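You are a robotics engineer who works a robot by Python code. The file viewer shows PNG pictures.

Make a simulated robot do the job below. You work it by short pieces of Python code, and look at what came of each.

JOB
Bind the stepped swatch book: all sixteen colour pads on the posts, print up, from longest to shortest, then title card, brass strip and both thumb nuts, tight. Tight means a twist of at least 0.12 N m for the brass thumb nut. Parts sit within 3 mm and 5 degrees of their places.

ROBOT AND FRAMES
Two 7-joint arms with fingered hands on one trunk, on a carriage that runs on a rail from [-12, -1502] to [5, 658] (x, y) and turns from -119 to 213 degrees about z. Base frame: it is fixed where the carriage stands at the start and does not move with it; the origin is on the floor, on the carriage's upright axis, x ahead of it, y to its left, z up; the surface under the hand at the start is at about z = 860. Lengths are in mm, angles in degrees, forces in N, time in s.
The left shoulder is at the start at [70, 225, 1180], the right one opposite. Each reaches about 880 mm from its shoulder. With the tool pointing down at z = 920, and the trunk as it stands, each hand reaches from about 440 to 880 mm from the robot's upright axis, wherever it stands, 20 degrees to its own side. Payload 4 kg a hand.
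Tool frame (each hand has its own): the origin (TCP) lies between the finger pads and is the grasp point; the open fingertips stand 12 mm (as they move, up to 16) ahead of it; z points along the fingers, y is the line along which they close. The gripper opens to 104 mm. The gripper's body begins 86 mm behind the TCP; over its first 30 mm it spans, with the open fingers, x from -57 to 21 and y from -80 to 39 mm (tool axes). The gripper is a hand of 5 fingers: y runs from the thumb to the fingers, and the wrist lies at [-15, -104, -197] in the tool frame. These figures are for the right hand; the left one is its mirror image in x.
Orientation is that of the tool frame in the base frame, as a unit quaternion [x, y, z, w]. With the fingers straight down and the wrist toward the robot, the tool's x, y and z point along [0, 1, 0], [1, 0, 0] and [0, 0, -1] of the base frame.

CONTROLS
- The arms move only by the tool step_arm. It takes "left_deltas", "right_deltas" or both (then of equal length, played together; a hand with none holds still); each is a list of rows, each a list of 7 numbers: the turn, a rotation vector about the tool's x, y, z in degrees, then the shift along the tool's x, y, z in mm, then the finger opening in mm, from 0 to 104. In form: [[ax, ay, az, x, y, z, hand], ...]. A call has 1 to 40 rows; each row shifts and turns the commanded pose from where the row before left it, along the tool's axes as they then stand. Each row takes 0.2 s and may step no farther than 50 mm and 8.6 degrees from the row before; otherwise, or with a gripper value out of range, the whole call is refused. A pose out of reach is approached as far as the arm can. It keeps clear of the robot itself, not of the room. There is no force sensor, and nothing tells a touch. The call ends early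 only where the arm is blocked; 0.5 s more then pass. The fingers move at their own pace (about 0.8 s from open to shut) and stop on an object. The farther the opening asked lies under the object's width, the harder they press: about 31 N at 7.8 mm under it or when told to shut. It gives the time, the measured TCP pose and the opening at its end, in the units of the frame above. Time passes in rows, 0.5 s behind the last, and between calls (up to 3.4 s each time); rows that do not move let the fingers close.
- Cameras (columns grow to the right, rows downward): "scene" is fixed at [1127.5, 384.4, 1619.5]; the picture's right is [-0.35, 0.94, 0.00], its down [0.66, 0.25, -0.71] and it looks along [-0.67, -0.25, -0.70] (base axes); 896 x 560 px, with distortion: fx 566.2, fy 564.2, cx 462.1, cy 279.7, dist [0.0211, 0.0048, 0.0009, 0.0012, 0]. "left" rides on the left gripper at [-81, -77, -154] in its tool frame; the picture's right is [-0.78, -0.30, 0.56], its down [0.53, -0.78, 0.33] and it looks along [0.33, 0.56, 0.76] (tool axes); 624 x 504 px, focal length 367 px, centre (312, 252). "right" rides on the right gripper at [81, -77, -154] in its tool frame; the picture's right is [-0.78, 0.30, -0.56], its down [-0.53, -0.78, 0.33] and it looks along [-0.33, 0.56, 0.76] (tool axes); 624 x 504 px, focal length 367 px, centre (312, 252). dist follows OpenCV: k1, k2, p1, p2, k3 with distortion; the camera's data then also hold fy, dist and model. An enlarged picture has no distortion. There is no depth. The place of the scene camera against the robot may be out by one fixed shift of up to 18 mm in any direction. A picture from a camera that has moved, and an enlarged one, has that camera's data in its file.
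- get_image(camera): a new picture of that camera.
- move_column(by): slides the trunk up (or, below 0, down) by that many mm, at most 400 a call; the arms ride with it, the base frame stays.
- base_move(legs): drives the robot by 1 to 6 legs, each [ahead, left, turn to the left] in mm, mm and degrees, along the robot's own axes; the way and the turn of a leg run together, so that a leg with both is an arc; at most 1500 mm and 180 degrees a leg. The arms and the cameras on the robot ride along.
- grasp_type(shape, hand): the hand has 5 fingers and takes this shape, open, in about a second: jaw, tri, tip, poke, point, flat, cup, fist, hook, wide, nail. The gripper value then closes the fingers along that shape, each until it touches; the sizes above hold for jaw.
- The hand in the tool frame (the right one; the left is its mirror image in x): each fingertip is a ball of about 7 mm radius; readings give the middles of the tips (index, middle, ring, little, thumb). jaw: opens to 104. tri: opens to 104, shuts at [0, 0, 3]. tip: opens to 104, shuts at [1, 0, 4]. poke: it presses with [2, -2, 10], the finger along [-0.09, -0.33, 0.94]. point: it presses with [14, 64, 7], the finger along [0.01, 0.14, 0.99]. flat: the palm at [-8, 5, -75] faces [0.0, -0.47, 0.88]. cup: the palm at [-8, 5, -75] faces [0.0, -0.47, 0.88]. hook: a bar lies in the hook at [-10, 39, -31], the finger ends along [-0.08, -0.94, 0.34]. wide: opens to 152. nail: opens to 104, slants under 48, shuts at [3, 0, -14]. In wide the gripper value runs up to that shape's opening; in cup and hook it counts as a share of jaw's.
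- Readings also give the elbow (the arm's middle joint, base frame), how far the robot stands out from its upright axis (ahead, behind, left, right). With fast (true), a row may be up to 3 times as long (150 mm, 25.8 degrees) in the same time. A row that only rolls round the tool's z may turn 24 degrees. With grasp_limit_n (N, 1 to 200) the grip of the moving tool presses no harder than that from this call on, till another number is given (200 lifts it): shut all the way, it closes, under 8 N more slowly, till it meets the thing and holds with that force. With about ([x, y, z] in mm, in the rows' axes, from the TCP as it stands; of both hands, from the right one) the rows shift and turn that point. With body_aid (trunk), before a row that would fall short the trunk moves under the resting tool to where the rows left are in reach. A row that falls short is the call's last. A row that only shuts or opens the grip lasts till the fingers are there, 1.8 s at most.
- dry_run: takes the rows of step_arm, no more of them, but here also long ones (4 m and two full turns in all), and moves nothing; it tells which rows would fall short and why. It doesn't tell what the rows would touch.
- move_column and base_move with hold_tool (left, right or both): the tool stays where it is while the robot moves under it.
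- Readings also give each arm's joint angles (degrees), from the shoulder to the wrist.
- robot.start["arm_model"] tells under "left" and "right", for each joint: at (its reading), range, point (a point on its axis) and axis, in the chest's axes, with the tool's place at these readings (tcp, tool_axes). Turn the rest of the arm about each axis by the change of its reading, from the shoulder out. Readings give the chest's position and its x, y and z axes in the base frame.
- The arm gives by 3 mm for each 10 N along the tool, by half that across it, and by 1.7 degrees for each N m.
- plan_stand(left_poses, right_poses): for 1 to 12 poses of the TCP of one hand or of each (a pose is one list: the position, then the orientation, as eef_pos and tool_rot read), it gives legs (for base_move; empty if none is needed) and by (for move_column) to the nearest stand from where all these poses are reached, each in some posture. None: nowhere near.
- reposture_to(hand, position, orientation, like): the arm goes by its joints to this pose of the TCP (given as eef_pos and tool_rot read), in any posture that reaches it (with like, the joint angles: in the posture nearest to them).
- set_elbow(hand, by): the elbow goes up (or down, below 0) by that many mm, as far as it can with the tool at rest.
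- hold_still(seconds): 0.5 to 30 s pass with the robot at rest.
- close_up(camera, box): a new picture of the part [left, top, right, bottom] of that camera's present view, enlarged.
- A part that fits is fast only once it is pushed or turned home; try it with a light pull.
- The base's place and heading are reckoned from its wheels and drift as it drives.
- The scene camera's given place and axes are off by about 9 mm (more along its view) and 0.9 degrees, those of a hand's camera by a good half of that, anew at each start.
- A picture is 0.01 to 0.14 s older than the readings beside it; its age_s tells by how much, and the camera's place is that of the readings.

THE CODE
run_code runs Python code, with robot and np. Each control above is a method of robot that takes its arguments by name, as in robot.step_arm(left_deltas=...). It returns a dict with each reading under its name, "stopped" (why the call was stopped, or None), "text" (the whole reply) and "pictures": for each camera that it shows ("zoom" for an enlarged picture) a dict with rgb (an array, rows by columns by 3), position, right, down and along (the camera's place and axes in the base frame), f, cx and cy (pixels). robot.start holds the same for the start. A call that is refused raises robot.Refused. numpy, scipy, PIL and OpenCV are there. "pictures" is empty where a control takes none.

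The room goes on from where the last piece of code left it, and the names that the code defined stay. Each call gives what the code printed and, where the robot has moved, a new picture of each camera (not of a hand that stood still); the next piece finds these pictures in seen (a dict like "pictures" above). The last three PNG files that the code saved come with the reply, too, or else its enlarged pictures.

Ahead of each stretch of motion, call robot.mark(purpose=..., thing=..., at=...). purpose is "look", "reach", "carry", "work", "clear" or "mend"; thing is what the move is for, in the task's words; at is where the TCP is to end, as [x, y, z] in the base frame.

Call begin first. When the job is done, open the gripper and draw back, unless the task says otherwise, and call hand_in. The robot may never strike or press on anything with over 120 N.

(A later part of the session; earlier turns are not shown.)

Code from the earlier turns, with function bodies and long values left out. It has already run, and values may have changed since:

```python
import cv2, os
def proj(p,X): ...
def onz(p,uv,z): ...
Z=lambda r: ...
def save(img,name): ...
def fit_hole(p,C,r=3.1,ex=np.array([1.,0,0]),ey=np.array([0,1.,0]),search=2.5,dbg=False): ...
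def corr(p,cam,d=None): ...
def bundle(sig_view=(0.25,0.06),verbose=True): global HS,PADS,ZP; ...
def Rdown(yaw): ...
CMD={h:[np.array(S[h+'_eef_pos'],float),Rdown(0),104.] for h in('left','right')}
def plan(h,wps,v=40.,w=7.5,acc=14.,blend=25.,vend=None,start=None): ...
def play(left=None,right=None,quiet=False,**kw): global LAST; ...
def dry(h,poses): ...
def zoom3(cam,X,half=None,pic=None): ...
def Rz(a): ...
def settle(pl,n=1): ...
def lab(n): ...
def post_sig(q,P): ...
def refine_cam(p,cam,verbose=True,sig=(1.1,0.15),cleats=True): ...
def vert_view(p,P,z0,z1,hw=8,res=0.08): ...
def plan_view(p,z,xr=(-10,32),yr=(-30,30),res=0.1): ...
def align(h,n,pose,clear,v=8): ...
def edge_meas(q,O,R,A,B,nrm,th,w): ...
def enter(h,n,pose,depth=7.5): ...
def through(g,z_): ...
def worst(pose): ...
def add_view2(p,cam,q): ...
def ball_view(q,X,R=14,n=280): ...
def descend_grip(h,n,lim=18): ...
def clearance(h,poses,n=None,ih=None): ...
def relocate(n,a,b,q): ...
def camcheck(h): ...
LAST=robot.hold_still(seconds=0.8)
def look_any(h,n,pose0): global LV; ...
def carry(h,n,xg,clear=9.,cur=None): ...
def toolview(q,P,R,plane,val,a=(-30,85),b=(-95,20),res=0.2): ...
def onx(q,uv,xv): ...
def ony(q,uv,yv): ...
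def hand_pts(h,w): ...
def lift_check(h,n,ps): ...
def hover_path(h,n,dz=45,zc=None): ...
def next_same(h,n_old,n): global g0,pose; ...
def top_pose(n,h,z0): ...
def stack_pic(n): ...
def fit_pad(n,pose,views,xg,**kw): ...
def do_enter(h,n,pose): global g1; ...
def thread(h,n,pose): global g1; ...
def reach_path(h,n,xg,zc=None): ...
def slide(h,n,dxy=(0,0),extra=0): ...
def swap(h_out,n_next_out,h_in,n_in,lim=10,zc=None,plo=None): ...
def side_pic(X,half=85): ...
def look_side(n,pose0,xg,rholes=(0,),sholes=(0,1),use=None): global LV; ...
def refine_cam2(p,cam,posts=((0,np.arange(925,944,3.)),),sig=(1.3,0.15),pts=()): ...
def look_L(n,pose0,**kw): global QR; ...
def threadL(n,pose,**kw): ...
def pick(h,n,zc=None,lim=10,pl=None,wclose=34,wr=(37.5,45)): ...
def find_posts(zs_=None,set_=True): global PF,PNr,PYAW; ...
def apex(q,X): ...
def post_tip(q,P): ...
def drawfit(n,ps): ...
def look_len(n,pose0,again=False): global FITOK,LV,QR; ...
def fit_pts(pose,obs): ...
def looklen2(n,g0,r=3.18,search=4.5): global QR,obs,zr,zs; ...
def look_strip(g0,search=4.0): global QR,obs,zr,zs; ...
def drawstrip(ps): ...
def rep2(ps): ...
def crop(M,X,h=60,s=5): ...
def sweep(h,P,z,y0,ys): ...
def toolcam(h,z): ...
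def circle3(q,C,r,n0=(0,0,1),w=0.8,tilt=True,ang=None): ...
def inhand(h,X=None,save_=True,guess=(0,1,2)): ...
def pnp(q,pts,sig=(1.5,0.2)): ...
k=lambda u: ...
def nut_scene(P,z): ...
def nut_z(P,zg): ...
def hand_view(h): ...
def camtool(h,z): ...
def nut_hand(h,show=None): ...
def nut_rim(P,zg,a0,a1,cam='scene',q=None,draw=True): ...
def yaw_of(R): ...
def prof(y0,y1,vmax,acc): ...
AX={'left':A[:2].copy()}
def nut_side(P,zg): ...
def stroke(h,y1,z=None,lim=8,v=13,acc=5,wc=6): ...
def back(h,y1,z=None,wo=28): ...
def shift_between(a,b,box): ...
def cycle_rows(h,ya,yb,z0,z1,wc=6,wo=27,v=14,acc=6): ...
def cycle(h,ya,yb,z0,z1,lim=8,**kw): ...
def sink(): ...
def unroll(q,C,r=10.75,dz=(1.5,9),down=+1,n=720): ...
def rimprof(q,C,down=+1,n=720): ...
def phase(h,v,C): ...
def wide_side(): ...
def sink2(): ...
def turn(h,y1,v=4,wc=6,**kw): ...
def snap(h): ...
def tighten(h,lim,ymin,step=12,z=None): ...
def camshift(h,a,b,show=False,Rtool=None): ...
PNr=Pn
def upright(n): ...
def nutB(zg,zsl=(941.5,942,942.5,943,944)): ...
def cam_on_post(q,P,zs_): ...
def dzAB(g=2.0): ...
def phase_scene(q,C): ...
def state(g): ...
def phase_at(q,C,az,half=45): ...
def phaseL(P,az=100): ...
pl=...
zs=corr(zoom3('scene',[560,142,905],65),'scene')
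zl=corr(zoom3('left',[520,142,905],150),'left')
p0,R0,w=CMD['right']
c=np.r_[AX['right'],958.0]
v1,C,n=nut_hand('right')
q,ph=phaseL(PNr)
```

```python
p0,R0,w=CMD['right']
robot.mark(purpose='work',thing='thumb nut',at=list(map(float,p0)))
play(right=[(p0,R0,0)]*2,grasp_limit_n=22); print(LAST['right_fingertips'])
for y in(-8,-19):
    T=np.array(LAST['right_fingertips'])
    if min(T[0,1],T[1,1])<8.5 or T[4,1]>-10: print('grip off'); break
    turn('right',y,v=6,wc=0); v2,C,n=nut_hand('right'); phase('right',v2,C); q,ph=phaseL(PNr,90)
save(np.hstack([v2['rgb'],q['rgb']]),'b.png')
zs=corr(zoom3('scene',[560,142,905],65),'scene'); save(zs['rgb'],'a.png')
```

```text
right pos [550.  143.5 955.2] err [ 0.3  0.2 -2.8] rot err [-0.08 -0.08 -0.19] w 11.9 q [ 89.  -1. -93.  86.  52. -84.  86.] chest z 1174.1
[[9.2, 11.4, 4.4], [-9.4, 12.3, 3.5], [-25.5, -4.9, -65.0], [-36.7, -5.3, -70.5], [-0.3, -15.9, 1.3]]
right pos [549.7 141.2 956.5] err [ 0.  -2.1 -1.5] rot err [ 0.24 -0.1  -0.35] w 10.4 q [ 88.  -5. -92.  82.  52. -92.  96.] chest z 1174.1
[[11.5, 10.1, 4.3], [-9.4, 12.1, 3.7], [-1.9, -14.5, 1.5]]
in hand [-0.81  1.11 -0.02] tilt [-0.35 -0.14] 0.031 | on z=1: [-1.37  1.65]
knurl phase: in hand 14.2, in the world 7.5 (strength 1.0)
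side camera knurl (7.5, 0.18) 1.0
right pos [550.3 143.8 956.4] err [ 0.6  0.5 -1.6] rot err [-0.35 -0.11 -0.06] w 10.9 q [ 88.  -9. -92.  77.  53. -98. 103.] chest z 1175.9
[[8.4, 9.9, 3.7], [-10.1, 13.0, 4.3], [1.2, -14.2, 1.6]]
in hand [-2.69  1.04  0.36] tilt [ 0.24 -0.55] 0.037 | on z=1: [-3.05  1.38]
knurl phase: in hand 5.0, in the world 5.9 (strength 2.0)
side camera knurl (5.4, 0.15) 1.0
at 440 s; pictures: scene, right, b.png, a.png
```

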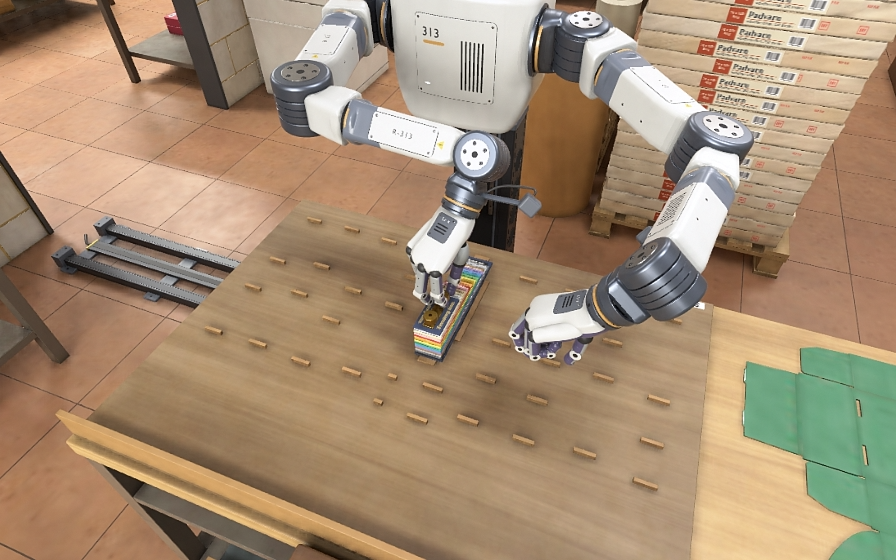

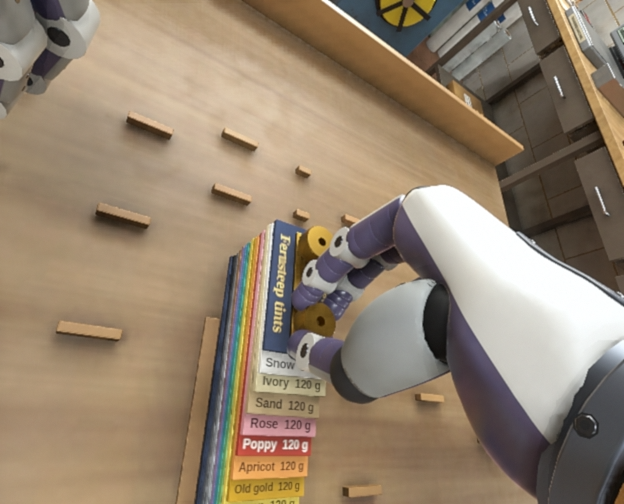

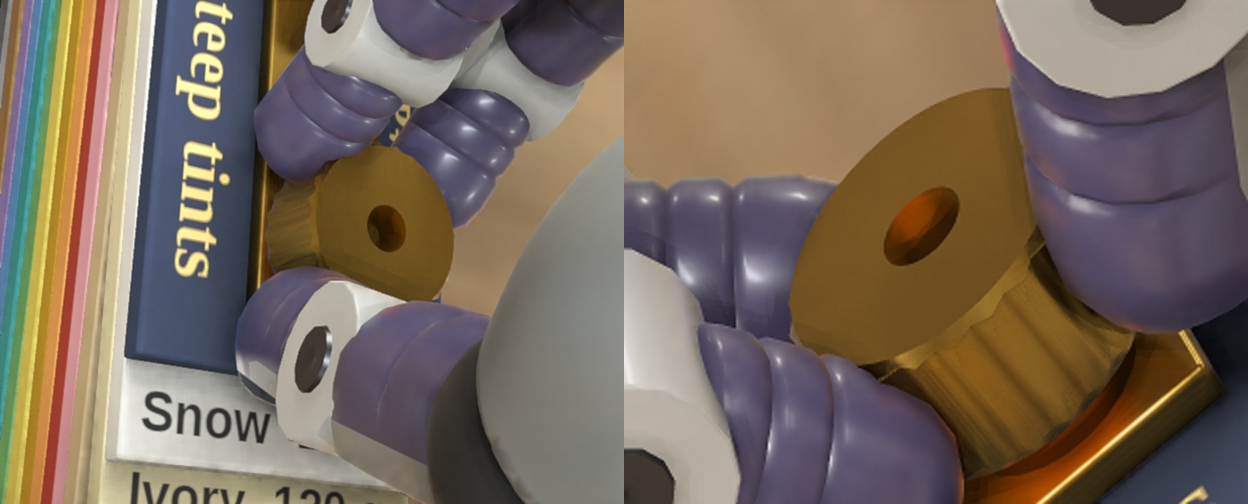

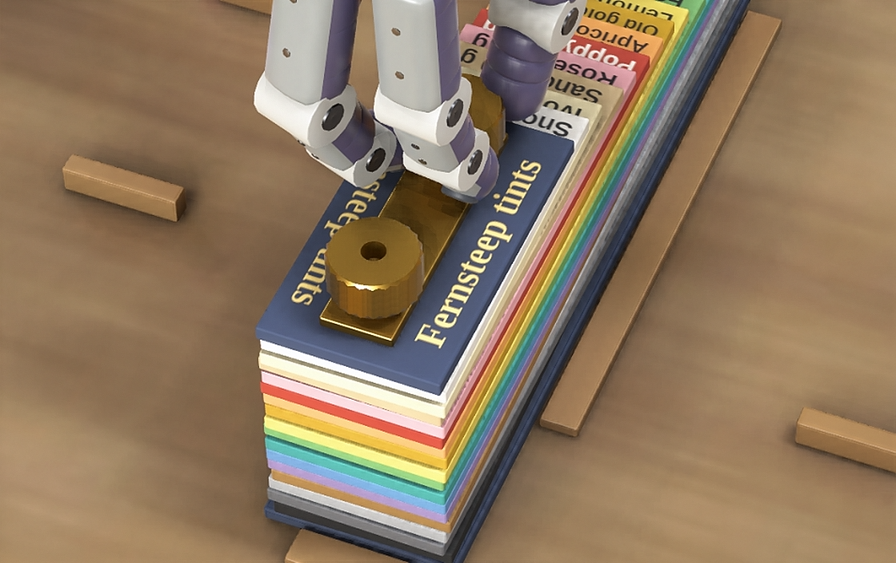

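```python
turn('right',-29,v=5,wc=0,grasp_limit_n=24); v2,C,n=nut_hand('right'); phase('right',v2,C); q,ph=phaseL(PNr,80)
save(np.hstack([v2['rgb'],q['rgb']]),'b.png')
q,g=state(0); save(q['rgb'],'a.png')
```

```text
right pos [551.  142.6 954.8] err [ 1.3 -0.7 -3.2] rot err [-0.31  0.08  0.08] w 10.4 q [  87.  -12.  -91.   72.   53. -103.  109.] chest z 1175.9
[[11.3, 7.8, 3.1], [-6.1, 13.2, 4.1], [-1.2, -14.9, 1.6]]
in hand [-1.2   0.99 -0.4 ] tilt [ 0.49 -0.48] 0.03 | on z=1: [-1.97  1.72]
knurl phase: in hand 11.4, in the world 4.6 (strength 2.5)
side camera knurl (2.7, 0.11) 1.0
B over A 0.11 B [550.16 142.  ] book yaw -0.75 fit 1.0 0.78 | knurl on the book: A 7.6 B 5.0 0.4 0.2
at 441 s; pictures: scene, right, b.png, a.png
```

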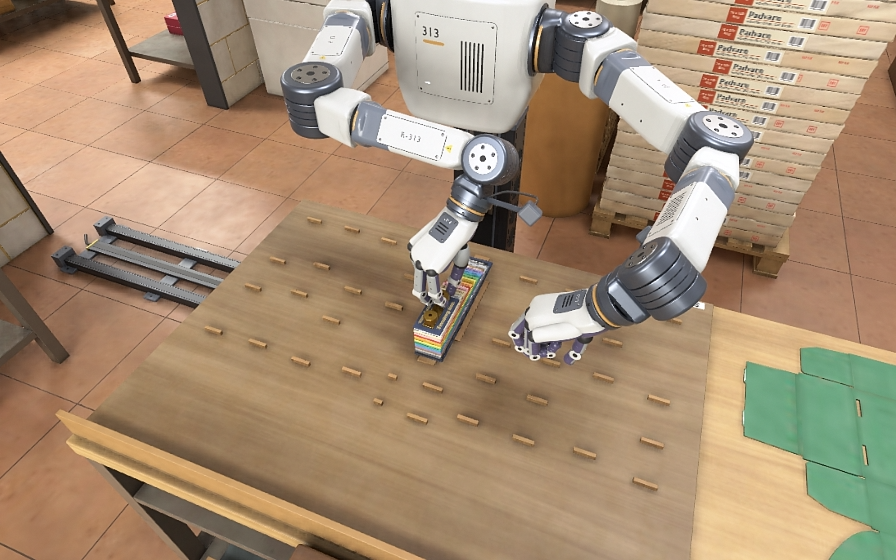

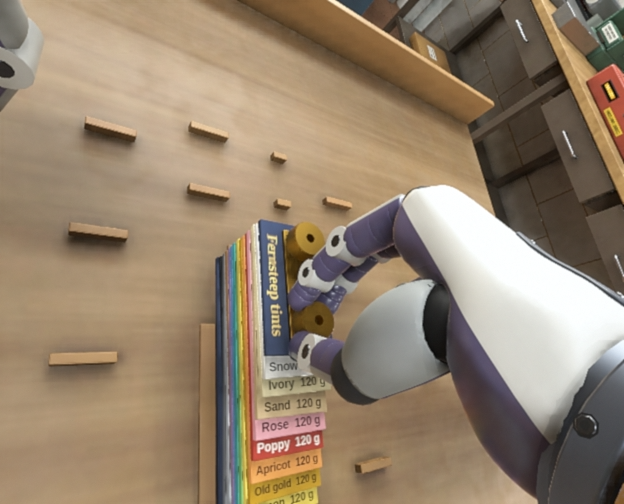

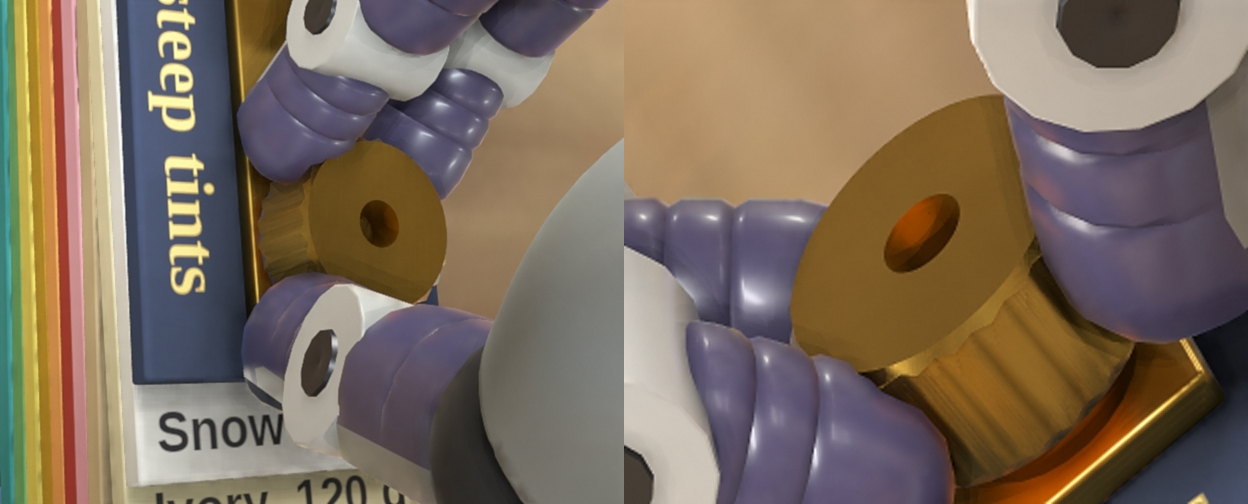

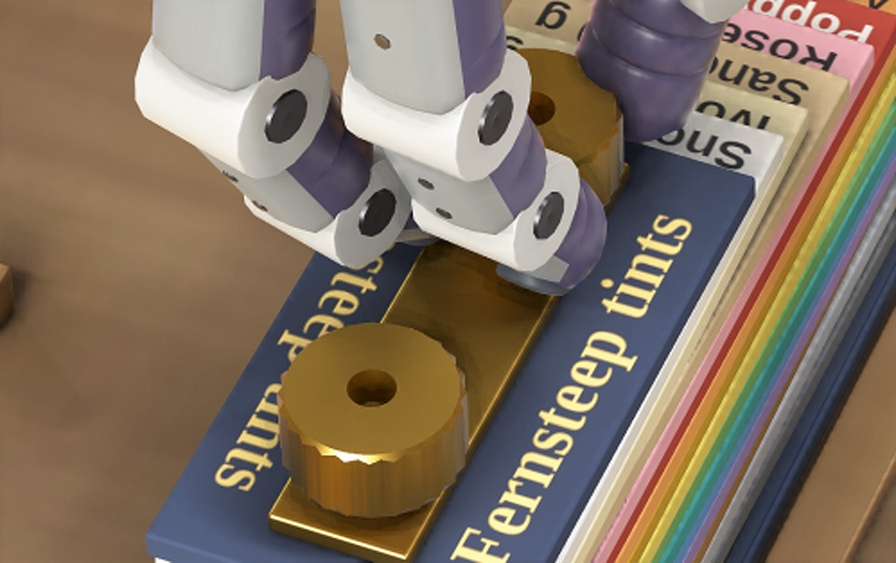

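```python
turn('right',-40,v=5,wc=0,grasp_limit_n=24); v3,C,n=nut_hand('right'); phase('right',v3,C); q,ph=phaseL(PNr,70)
save(np.hstack([v2['rgb'],v3['rgb']]),'b.png')
q,g=state(0); save(q['rgb'],'a.png')
```

```text
right pos [556.3 140.1 956.1] err [ 6.6 -3.2 -1.9] rot err [-0.1  -0.05 -0.56] w 7.8 q [  86.  -16.  -90.   65.   54. -107.  116.] chest z 1180.0
[[7.6, 3.9, 3.5], [-9.7, 8.5, 2.3], [9.7, 2.5, -3.0]]
in hand [3.5  0.61 5.08] tilt [3.73 7.36] 0.079 | on z=1: [ 5.54 -1.47]
knurl phase: in hand 7.4, in the world 12.0 (strength 3.1)
side camera knurl (6.6, 0.09) 0.97
B over A 5.76 B [553.47 144.8 ] book yaw -3.53 fit 0.46 0.57 | knurl on the book: A 1.4 B 0.4 0.02 0.13
at 442 s; pictures: scene, right, b.png, a.png
```

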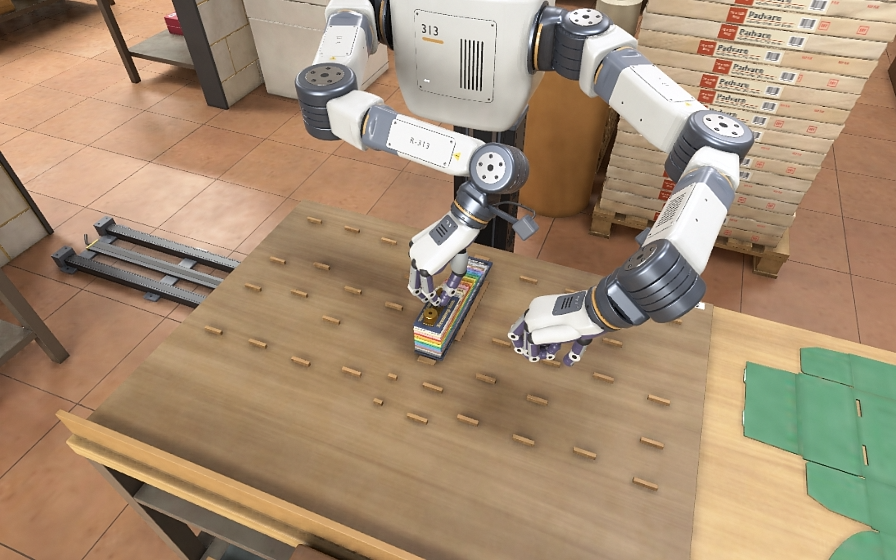

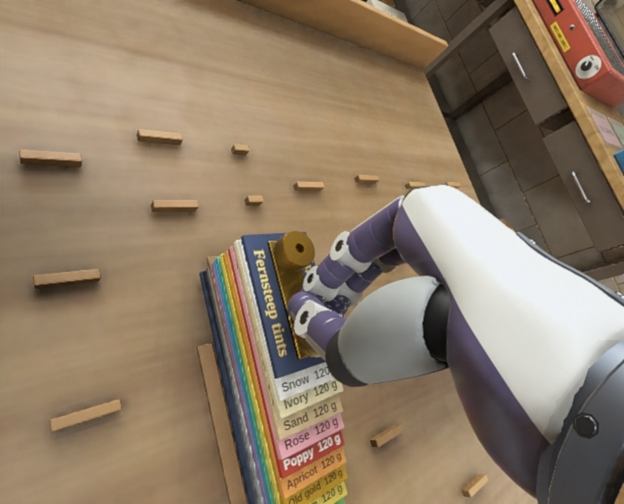

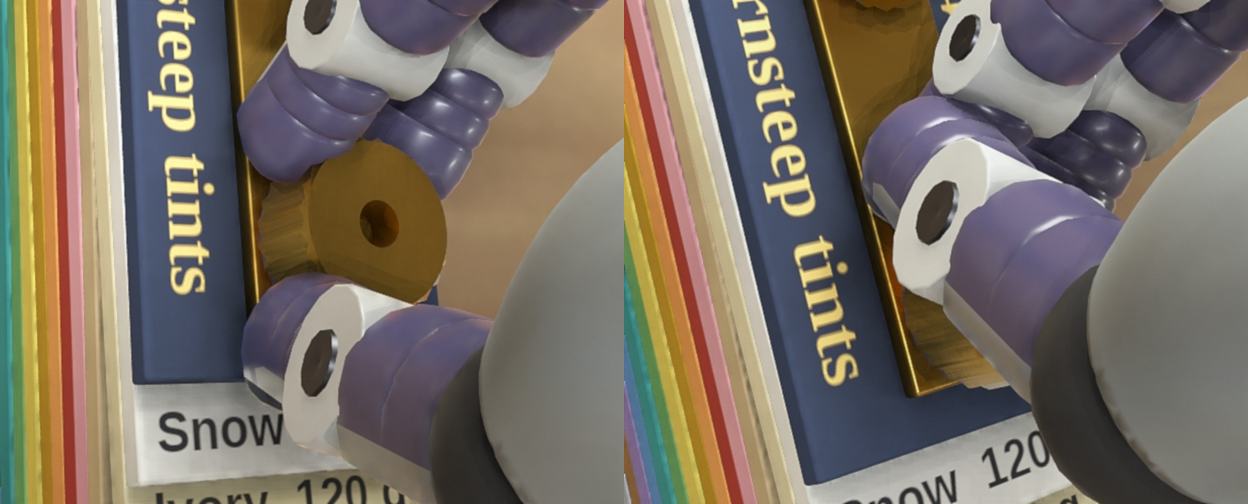

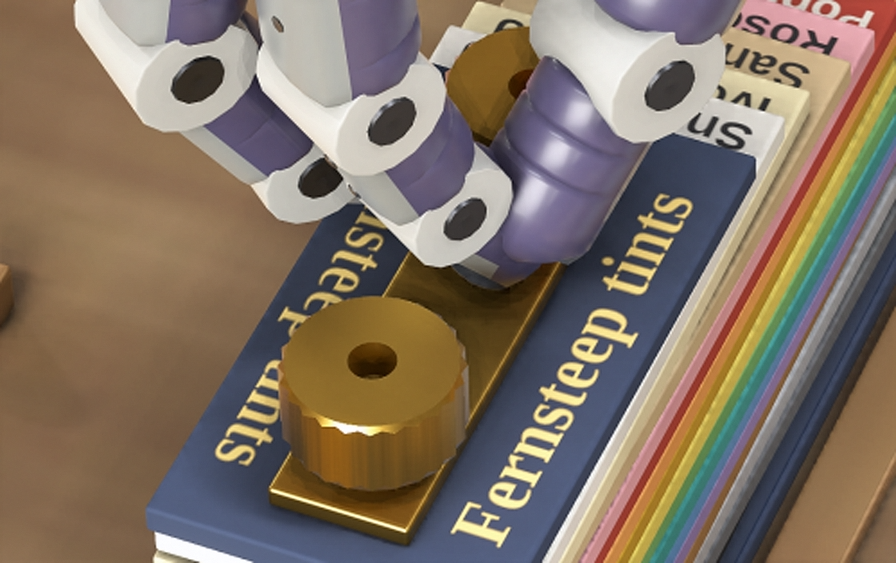

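```python
zl=corr(zoom3('left',[520,142,905],150),'left'); save(cv2.resize(zl['rgb'],None,fx=1.5,fy=1.5,interpolation=cv2.INTER_CUBIC),'b.png')
zs=corr(zoom3('scene',[560,142,905],65),'scene'); save(zs['rgb'],'a.png')
zl=corr(zoom3('left',[560,142,955],50),'left'); save(zl['rgb'],'c.png')
```

```text
at 442 s; pictures: b.png, a.png, c.png
```

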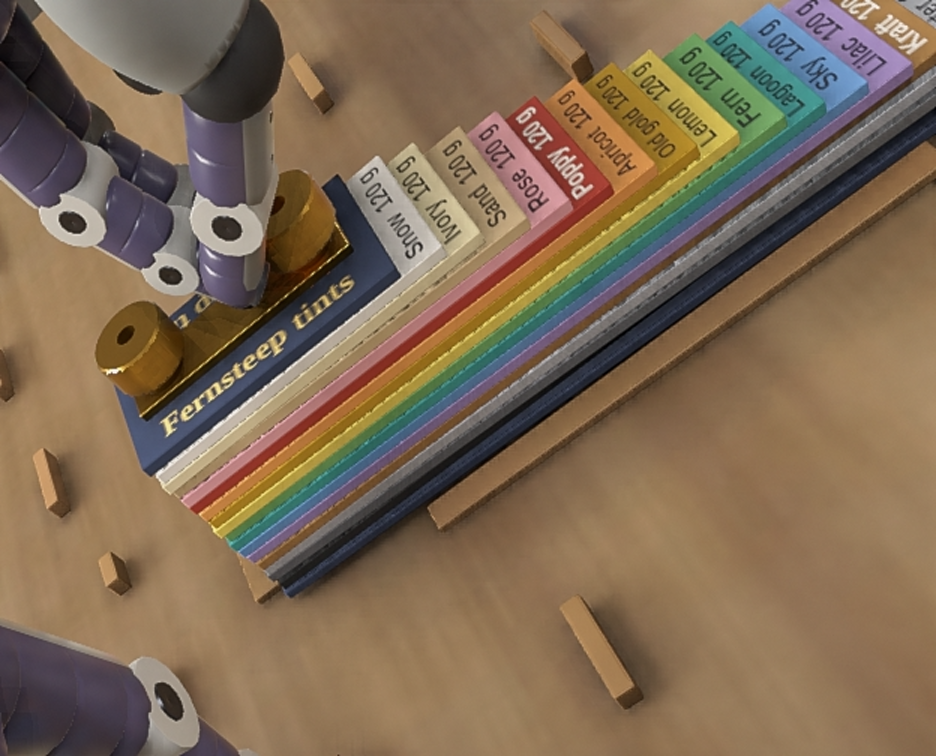

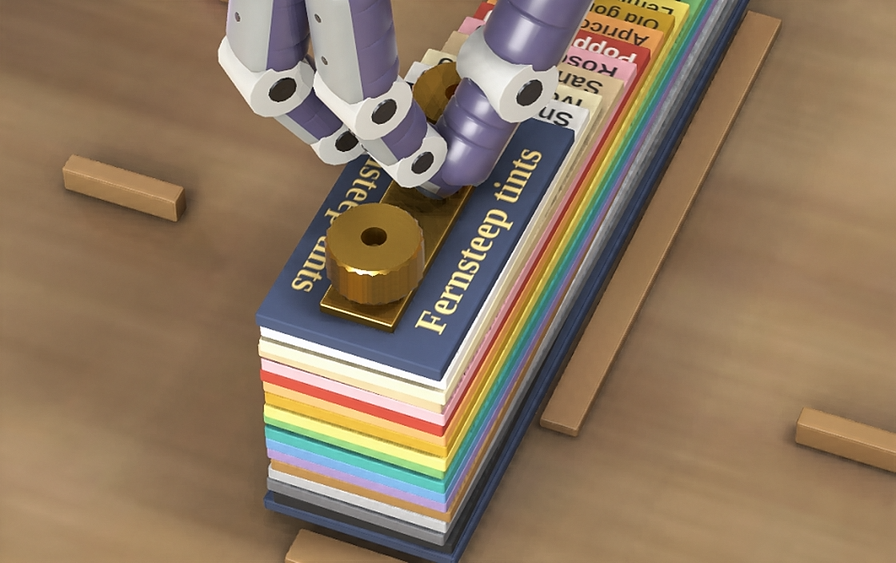

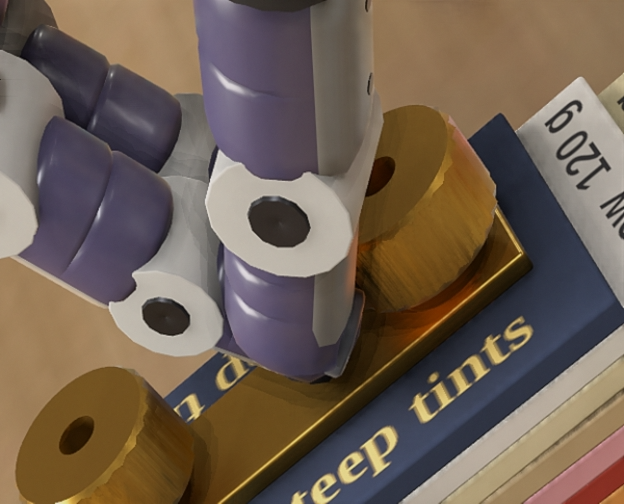

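```python
p0,R0,w=CMD['right']
robot.mark(purpose='mend',thing='thumb nut',at=[560.,142.,985.])
pl=[(np.array(p),R0,w_) for p,w_ in(([552,143,958],0),([556,143,958.5],0),([559,143,961],0),([560.5,143,965],0),([561,143,971],0),([561,143,979],0),([561,143,986],10))]
play(right=pl,grasp_limit_n=2); print(LAST['right_fingertips'])
zl=corr(zoom3('left',[520,142,905],150),'left'); save(cv2.resize(zl['rgb'],None,fx=1.5,fy=1.5,interpolation=cv2.INTER_CUBIC),'b.png')
zs=corr(zoom3('scene',[560,142,905],65),'scene'); save(zs['rgb'],'a.png')
q,g=state(0); phaseL(PNr,97); save(q['rgb'],'c.png')
```

```text
right pos [559.8 141.9 984.3] err [-1.2 -1.1 -1.7] rot err [-0.2   0.16 -0.46] w 7.4 q [  90.  -16.  -90.   63.   56. -107.  114.] chest z 1181.0
[[9.9, 12.1, 3.8], [-8.8, 12.0, 4.2], [-25.5, -7.4, -56.8], [-36.3, -7.1, -64.8], [0.0, -12.1, 2.6]]
B over A 0.04 B [550.25 142.39] book yaw -0.38 fit 1.0 0.86 | knurl on the book: A 7.3 B 4.7 0.41 0.29
side camera knurl (4.8, 0.1) 1.0
at 444 s; pictures: scene, right, b.png, a.png, c.png
```

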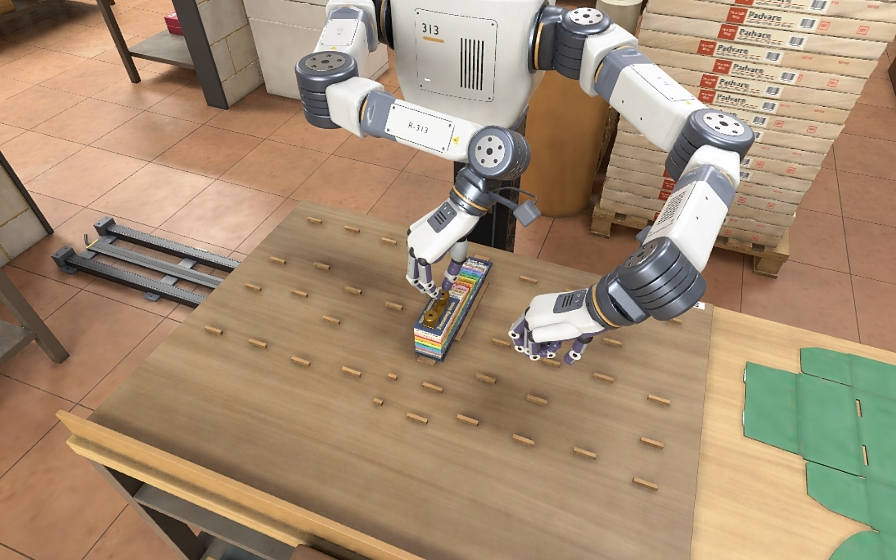

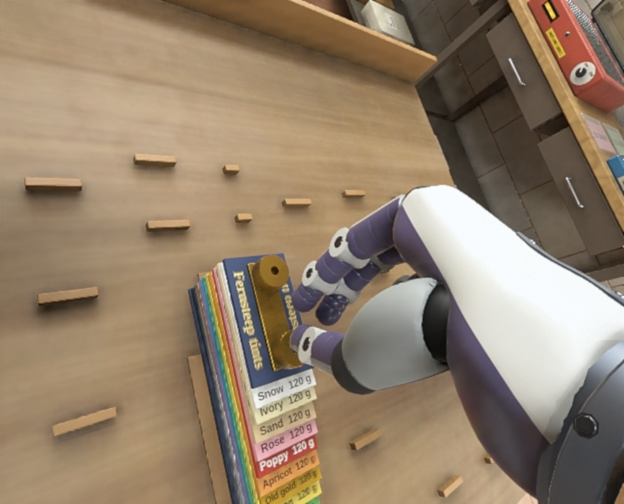

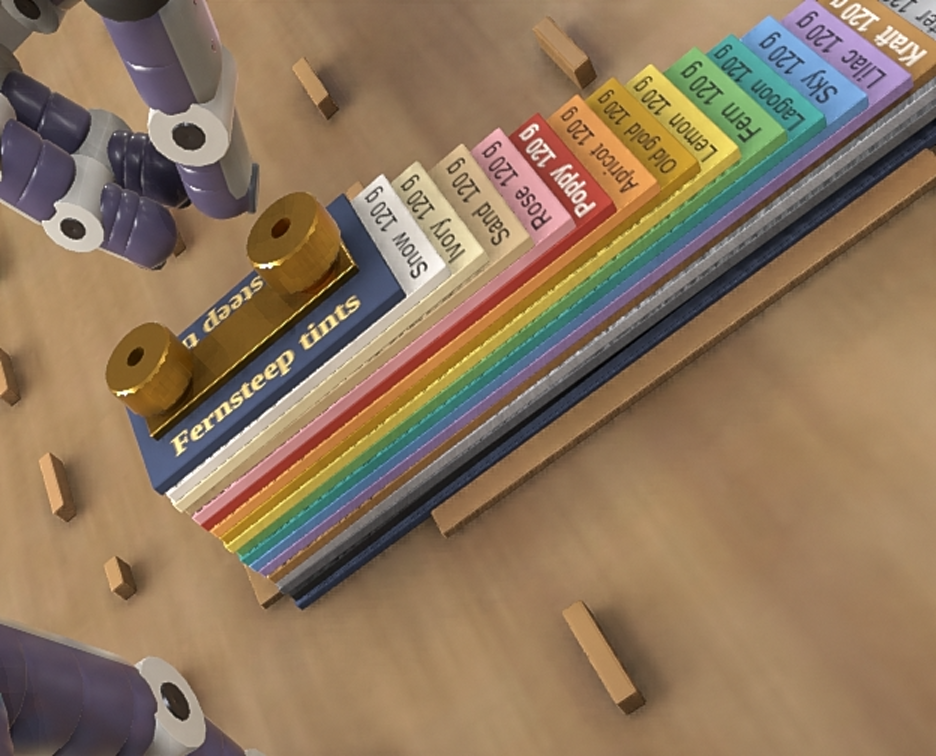

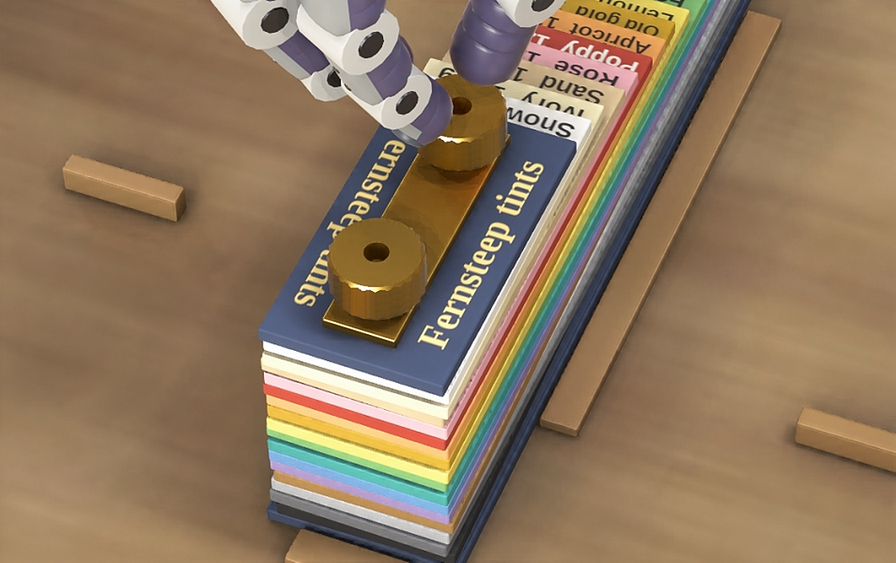

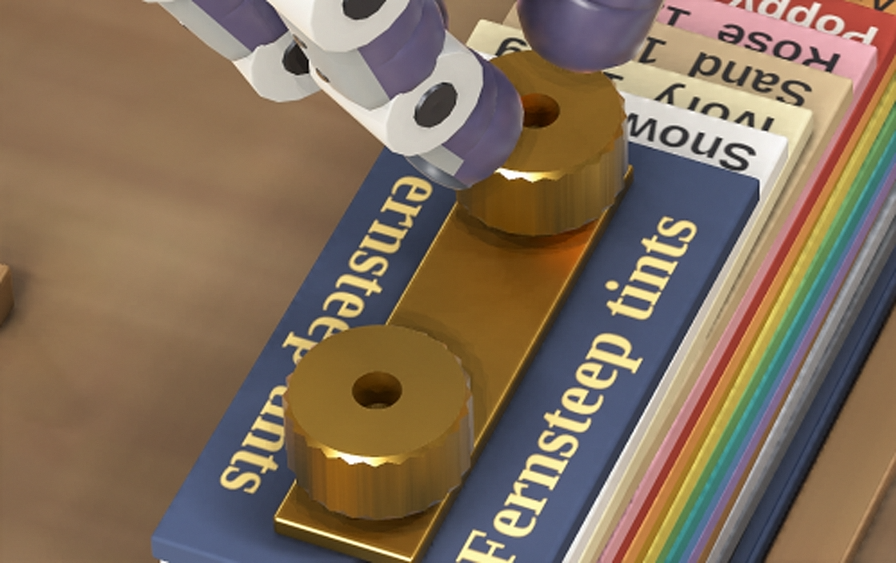

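```python
PNr=np.array([550.25,142.39]); PF=PNr+HS*Rz(-0.38)[:2,0]; PYAW=-0.38
p0,R0,w=CMD['right']
plR=plan('right',[([561,120,1005],Rdown(-35),25),([565,-130,1020],Rdown(10),60)],v=38,acc=12,blend=14)
q0,Q0,_=CMD['left']; c=np.array([549.9,142.6,956.0]); Rl=Rdown(-76)
plL=plan('left',[([590,270,988],Rdown(-86),34),(c+[0,0,34],Rl,30),(c,Rl,28,10)],v=30,acc=9,blend=12)
plL=[CMD['left']]*6+plL
for i in range(max(len(plL),len(plR))): print(np.round(plR[min(i,len(plR)-1)][0]),np.round(plL[min(i,len(plL)-1)][0]))
dry('right',plR); dry('left',plL)
```

```text
[561. 138. 990.] [610. 330. 970.]
[ 561.  124. 1001.] [610. 330. 970.]
[ 561.   98. 1006.] [610. 330. 970.]
[ 562.   63. 1008.] [610. 330. 970.]
[ 562.   28. 1011.] [610. 330. 970.]
[ 563.   -8. 1013.] [610. 330. 970.]
[ 564.  -43. 1015.] [608. 325. 972.]
[ 564.  -78. 1017.] [604. 312. 975.]
[ 565. -106. 1019.] [597. 291. 982.]
[ 565. -123. 1020.] [588. 264. 988.]
[ 565. -130. 1020.] [579. 236. 989.]
[ 565. -130. 1020.] [571. 208. 989.]
[ 565. -130. 1020.] [562. 180. 989.]
[ 565. -130. 1020.] [555. 158. 990.]
[ 565. -130. 1020.] [551. 146. 987.]
[ 565. -130. 1020.] [550. 143. 981.]
[ 565. -130. 1020.] [550. 143. 972.]
[ 565. -130. 1020.] [550. 143. 962.]
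[ 565. -130. 1020.] [550. 143. 956.]
11 rows; every row is in reach
right fingertips at the last pose, as now bent (base frame): [[574.0, -120.0, 1015.0], [577.0, -138.0, 1015.0], [561.0, -157.0, 1076.0], [563.0, -169.0, 1084.0], [552.0, -133.0, 1016.0]]
19 rows; left hand would fall short: row 16 (row 16: the arm would meet the other arm; short by 7.0 mm and 0.0 degrees; the last pose is in reach with the trunk moved by 50.0 mm; with body_aid the robot looks for a place from which the rows are in reach)
left fingertips at the last pose, as now bent (base frame): [[548.0, 114.0, 952.0], [566.0, 118.0, 952.0], [573.0, 155.0, 1012.0], [583.0, 160.0, 1018.0], [544.0, 168.0, 953.0]]
at 444 s; pictures: scene
```

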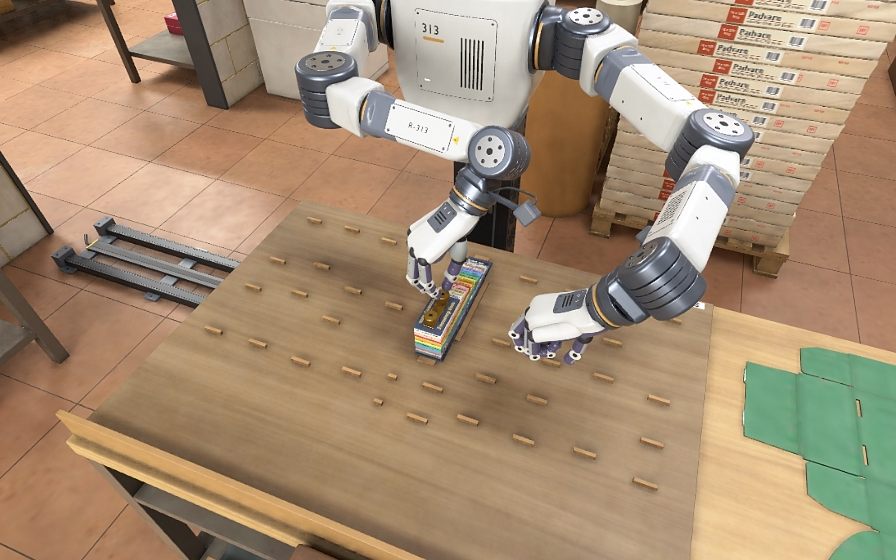

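```python
plL=[CMD['left']]*6+plan('left',[([590,270,988],Rdown(-86),34),([556,160,988],Rl,30),(c+[0,0,24],Rl,30,12)],v=30,acc=9,blend=10)
robot.mark(purpose='reach',thing='thumb nut',at=list(map(float,c)))
r=play(left=settle(plL),right=plR)
v=Z(robot.close_up(camera='left',box=[250,260,420,397])); qt=camtool('left',v); f=fit_hole(qt,(0,0,25),10.15,search=5); print(circle3(qt,f['C'],10.17),f); save(v['rgb'],'a.png')
```

```text
left pos [549.7 142.1 978.8] err [-0.2 -0.5 -1.2] rot err [ 0.01 -0.11 -0.11] w 31.2 q [ 81.  49. -79.  97. 104. -63. -33.] chest z 1184.1
right pos [ 563.6 -130.9 1018.1] err [-1.4 -0.9 -1.9] rot err [-0.07 -0.09 -0.67] w 59.3 q [ 94.  45. -89. 113.  62. -74.  62.] chest z 1184.1
(array([-1.65, -0.28, 22.72]), array([-0.03, -0.  ,  1.  ]), 0.028873527810469923) {'C': array([-0.56,  0.6 , 25.  ]), 'uv': array([298.43, 273.97]), 'r': np.float64(10.212223310226625), 'rms': 0.029828618931026087, 'inl': 0.8611111111111112}
at 448 s; pictures: scene, right, left, a.png
```

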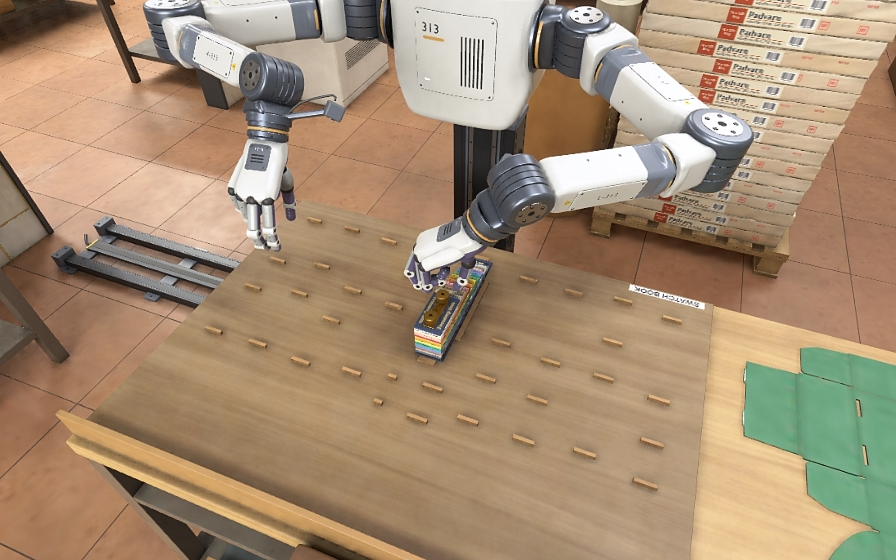

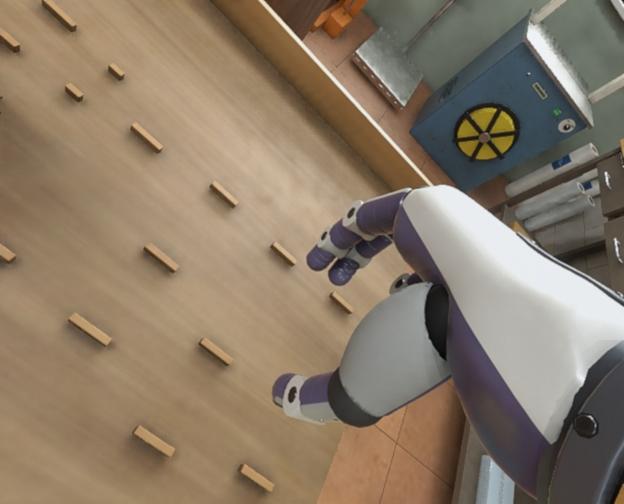

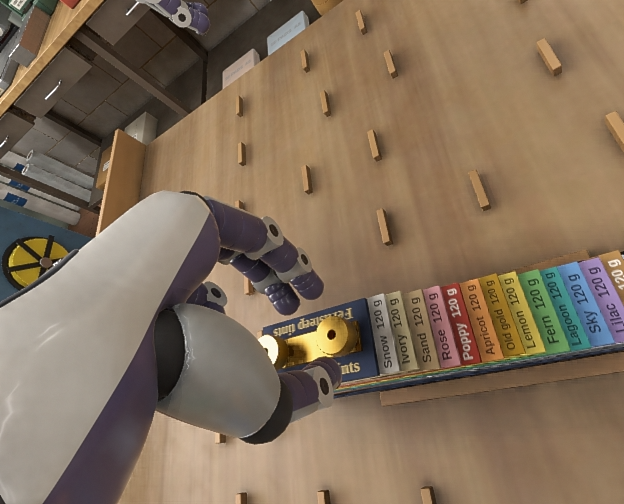

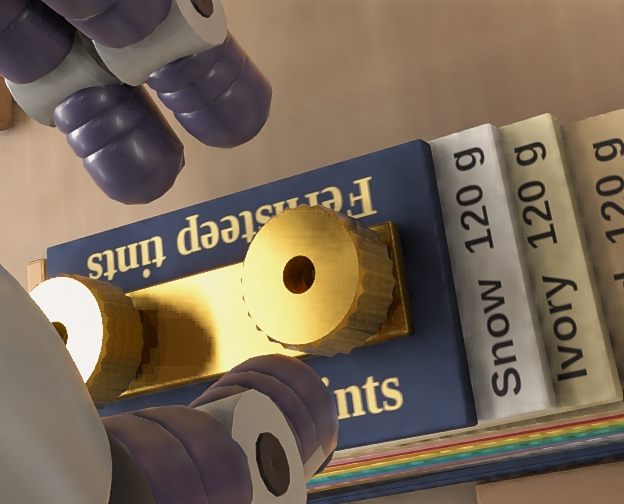

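```python
c=np.array([549.8,142.6,956.0]); AX['left']=c[:2].copy()
robot.mark(purpose='reach',thing='thumb nut',at=list(map(float,c)))
play(left=plan('left',[(c,Rl,26)],v=10,acc=5)+[(c,Rl,6)]*3,grasp_limit_n=8)
v1,C,n=nut_hand('left'); _,w0=phase('left',v1,C); T=np.array(LAST['left_fingertips']); print(T[[0,1,4]])
def polar(T,C): return [round(float(np.degrees(np.arctan2(T[i,0]-C[0],abs(T[i,1]-C[1]))))) for i in(0,1,4)]
print(polar(T,C)); tot=0
if abs(C[0])<2.5 and min(T[0,1],T[1,1])>10:
    robot.mark(purpose='work',thing='thumb nut',at=list(map(float,c)))
    for y in(-87,-97):
        turn('left',y,v=6,wc=0,grasp_limit_n=16); v2,C,n=nut_hand('left'); _,w1=phase('left',v2,C); d=(w0-w1+2)%15-2; tot+=d; w0=w1
        T=np.array(LAST['left_fingertips']); print('   advanced %.1f, in all %.1f'%(d,tot),'polar',polar(T,onz(camtool('left',v2),proj(camtool('left',v2),C)[0],0.3).ravel()))
    save(np.hstack([v1['rgb'],v2['rgb']]),'b.png'); q,g=state(0); save(q['rgb'],'a.png')
```

```text
left pos [549.5 141.6 957. ] err [-0.3 -1.   1. ] rot err [-0.1  -0.13  0.01] w 11.5 q [ 81.  49. -82.  97. 104. -60. -34.] chest z 1177.8
in hand [ 0.56  0.02 -0.07] tilt [-0.14 -0.86] 0.028 | on z=1: [1.15 0.52]
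knurl phase: in hand 9.1, in the world 4.9 (strength 4.9)
[[ -9.4  12.2   4. ]
 [  7.2  15.2   3.3]
 [  0.  -14.6   3.9]]
[-39, 24, -2]
left pos [550.4 141.2 957.5] err [ 0.6 -1.4  1.5] rot err [ 0.   -0.11  0.44] w 11.2 q [ 80.  46. -80.  92. 109. -66. -47.] chest z 1177.8
[[-8.0, 12.8, 4.3], [8.6, 13.1, 2.9], [-1.6, -14.8, 4.1]]
in hand [0.58 0.07 0.74] tilt [ 0.1  -0.14] 0.034 | on z=1: [0.72 0.19]
knurl phase: in hand 14.7, in the world 3.7 (strength 2.3)
   advanced 1.2, in all 1.2 polar [-33, 32, -8]
left pos [550.8 142.3 957.3] err [ 1.  -0.3  1.3] rot err [-0.12 -0.11  0.46] w 11.6 q [ 79.  43. -78.  87. 113. -73. -58.] chest z 1177.8
[[-9.2, 14.3, 4.2], [8.6, 13.1, 2.9], [-2.5, -13.5, 3.5]]
in hand [-0.15  0.16  0.63] tilt [-0.06 -0.16] 0.029 | on z=1: [0.06 0.33]
knurl phase: in hand 5.9, in the world 2.6 (strength 2.0)
   advanced 1.1, in all 2.3 polar [-32, 34, -9]
B over A 0.01 B [550.58 141.75] book yaw -0.51 fit 1.0 1.0 | knurl on the book: A 7.3 B 3.7 0.41 0.43
at 453 s; pictures: scene, left, b.png, a.png
```

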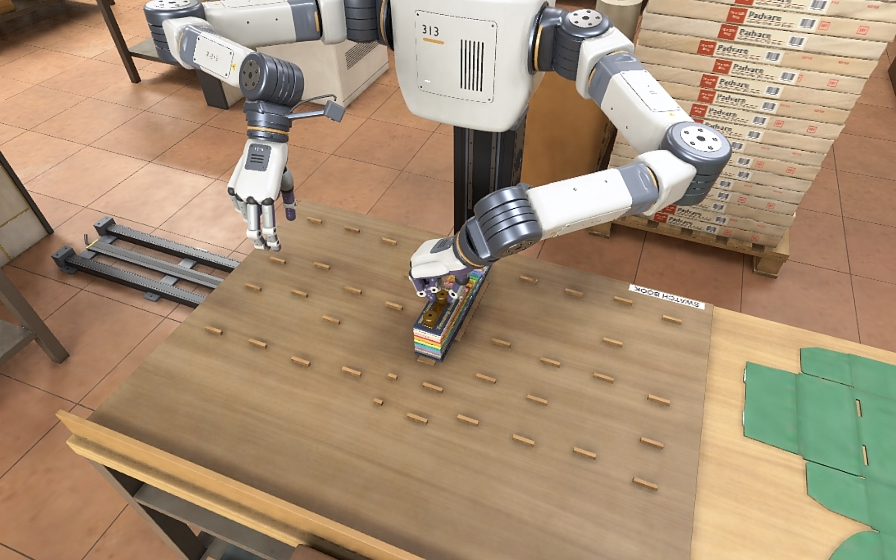

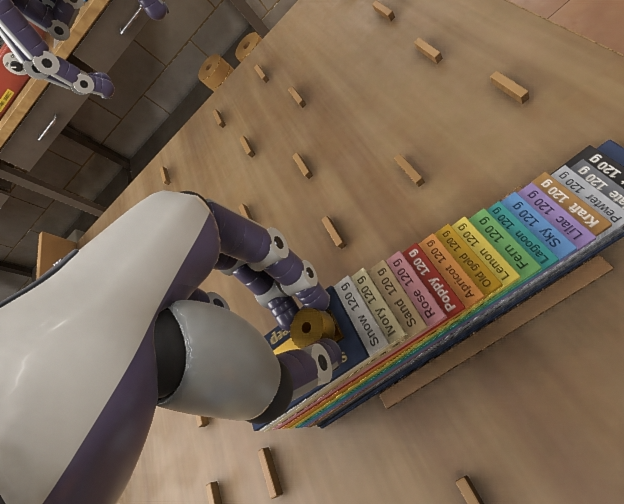

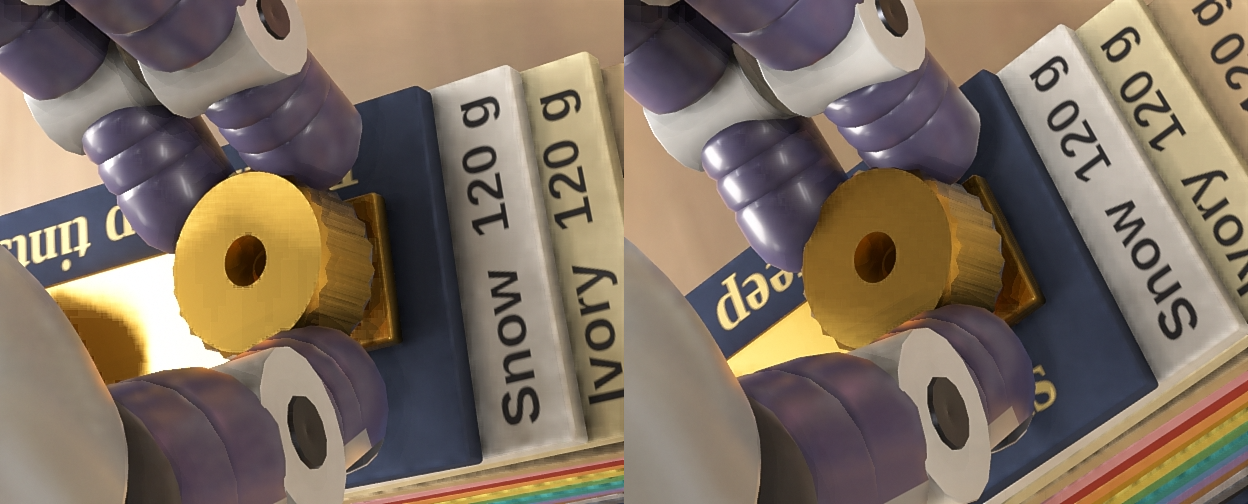

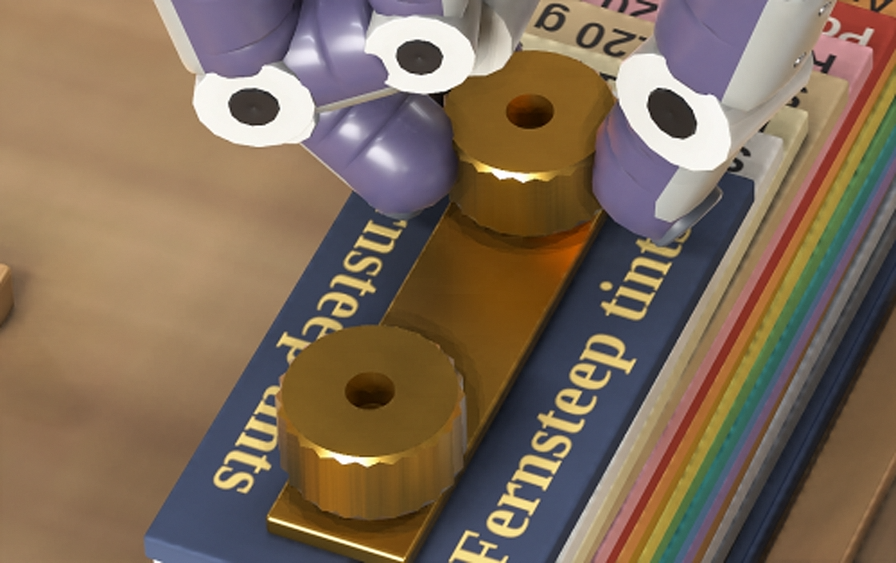

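```python
turn('left',-108,v=6,wc=0,grasp_limit_n=20); v3,C,n=nut_hand('left'); _,w1=phase('left',v3,C)
T=np.array(LAST['left_fingertips']); print('polar',polar(T,onz(camtool('left',v3),proj(camtool('left',v3),C)[0],0.3).ravel()))
save(np.hstack([v2['rgb'],v3['rgb']]),'b.png'); q,g=state(0); save(q['rgb'],'a.png')
```

```text
left pos [551.  141.3 956.6] err [ 1.2 -1.3  0.6] rot err [-0.24 -0.08  0.39] w 10.6 q [ 80.  40. -79.  81. 116. -80. -69.] chest z 1177.9
[[-11.1, 12.1, 3.8], [8.6, 13.1, 2.9], [-3.2, -13.3, 3.0]]
in hand [-0.93 -0.89 -2.38] tilt [-1.65 -0.89] 0.056 | on z=1: [0.94 0.72]
knurl phase: in hand 13.7, in the world 13.7 (strength 2.7)
polar [-45, 32, -15]
B over A -0.00 B [550.62 141.58] book yaw -0.58 fit 1.0 1.0 | knurl on the book: A 7.2 B 13.7 0.43 0.45
at 454 s; pictures: scene, left, b.png, a.png
```

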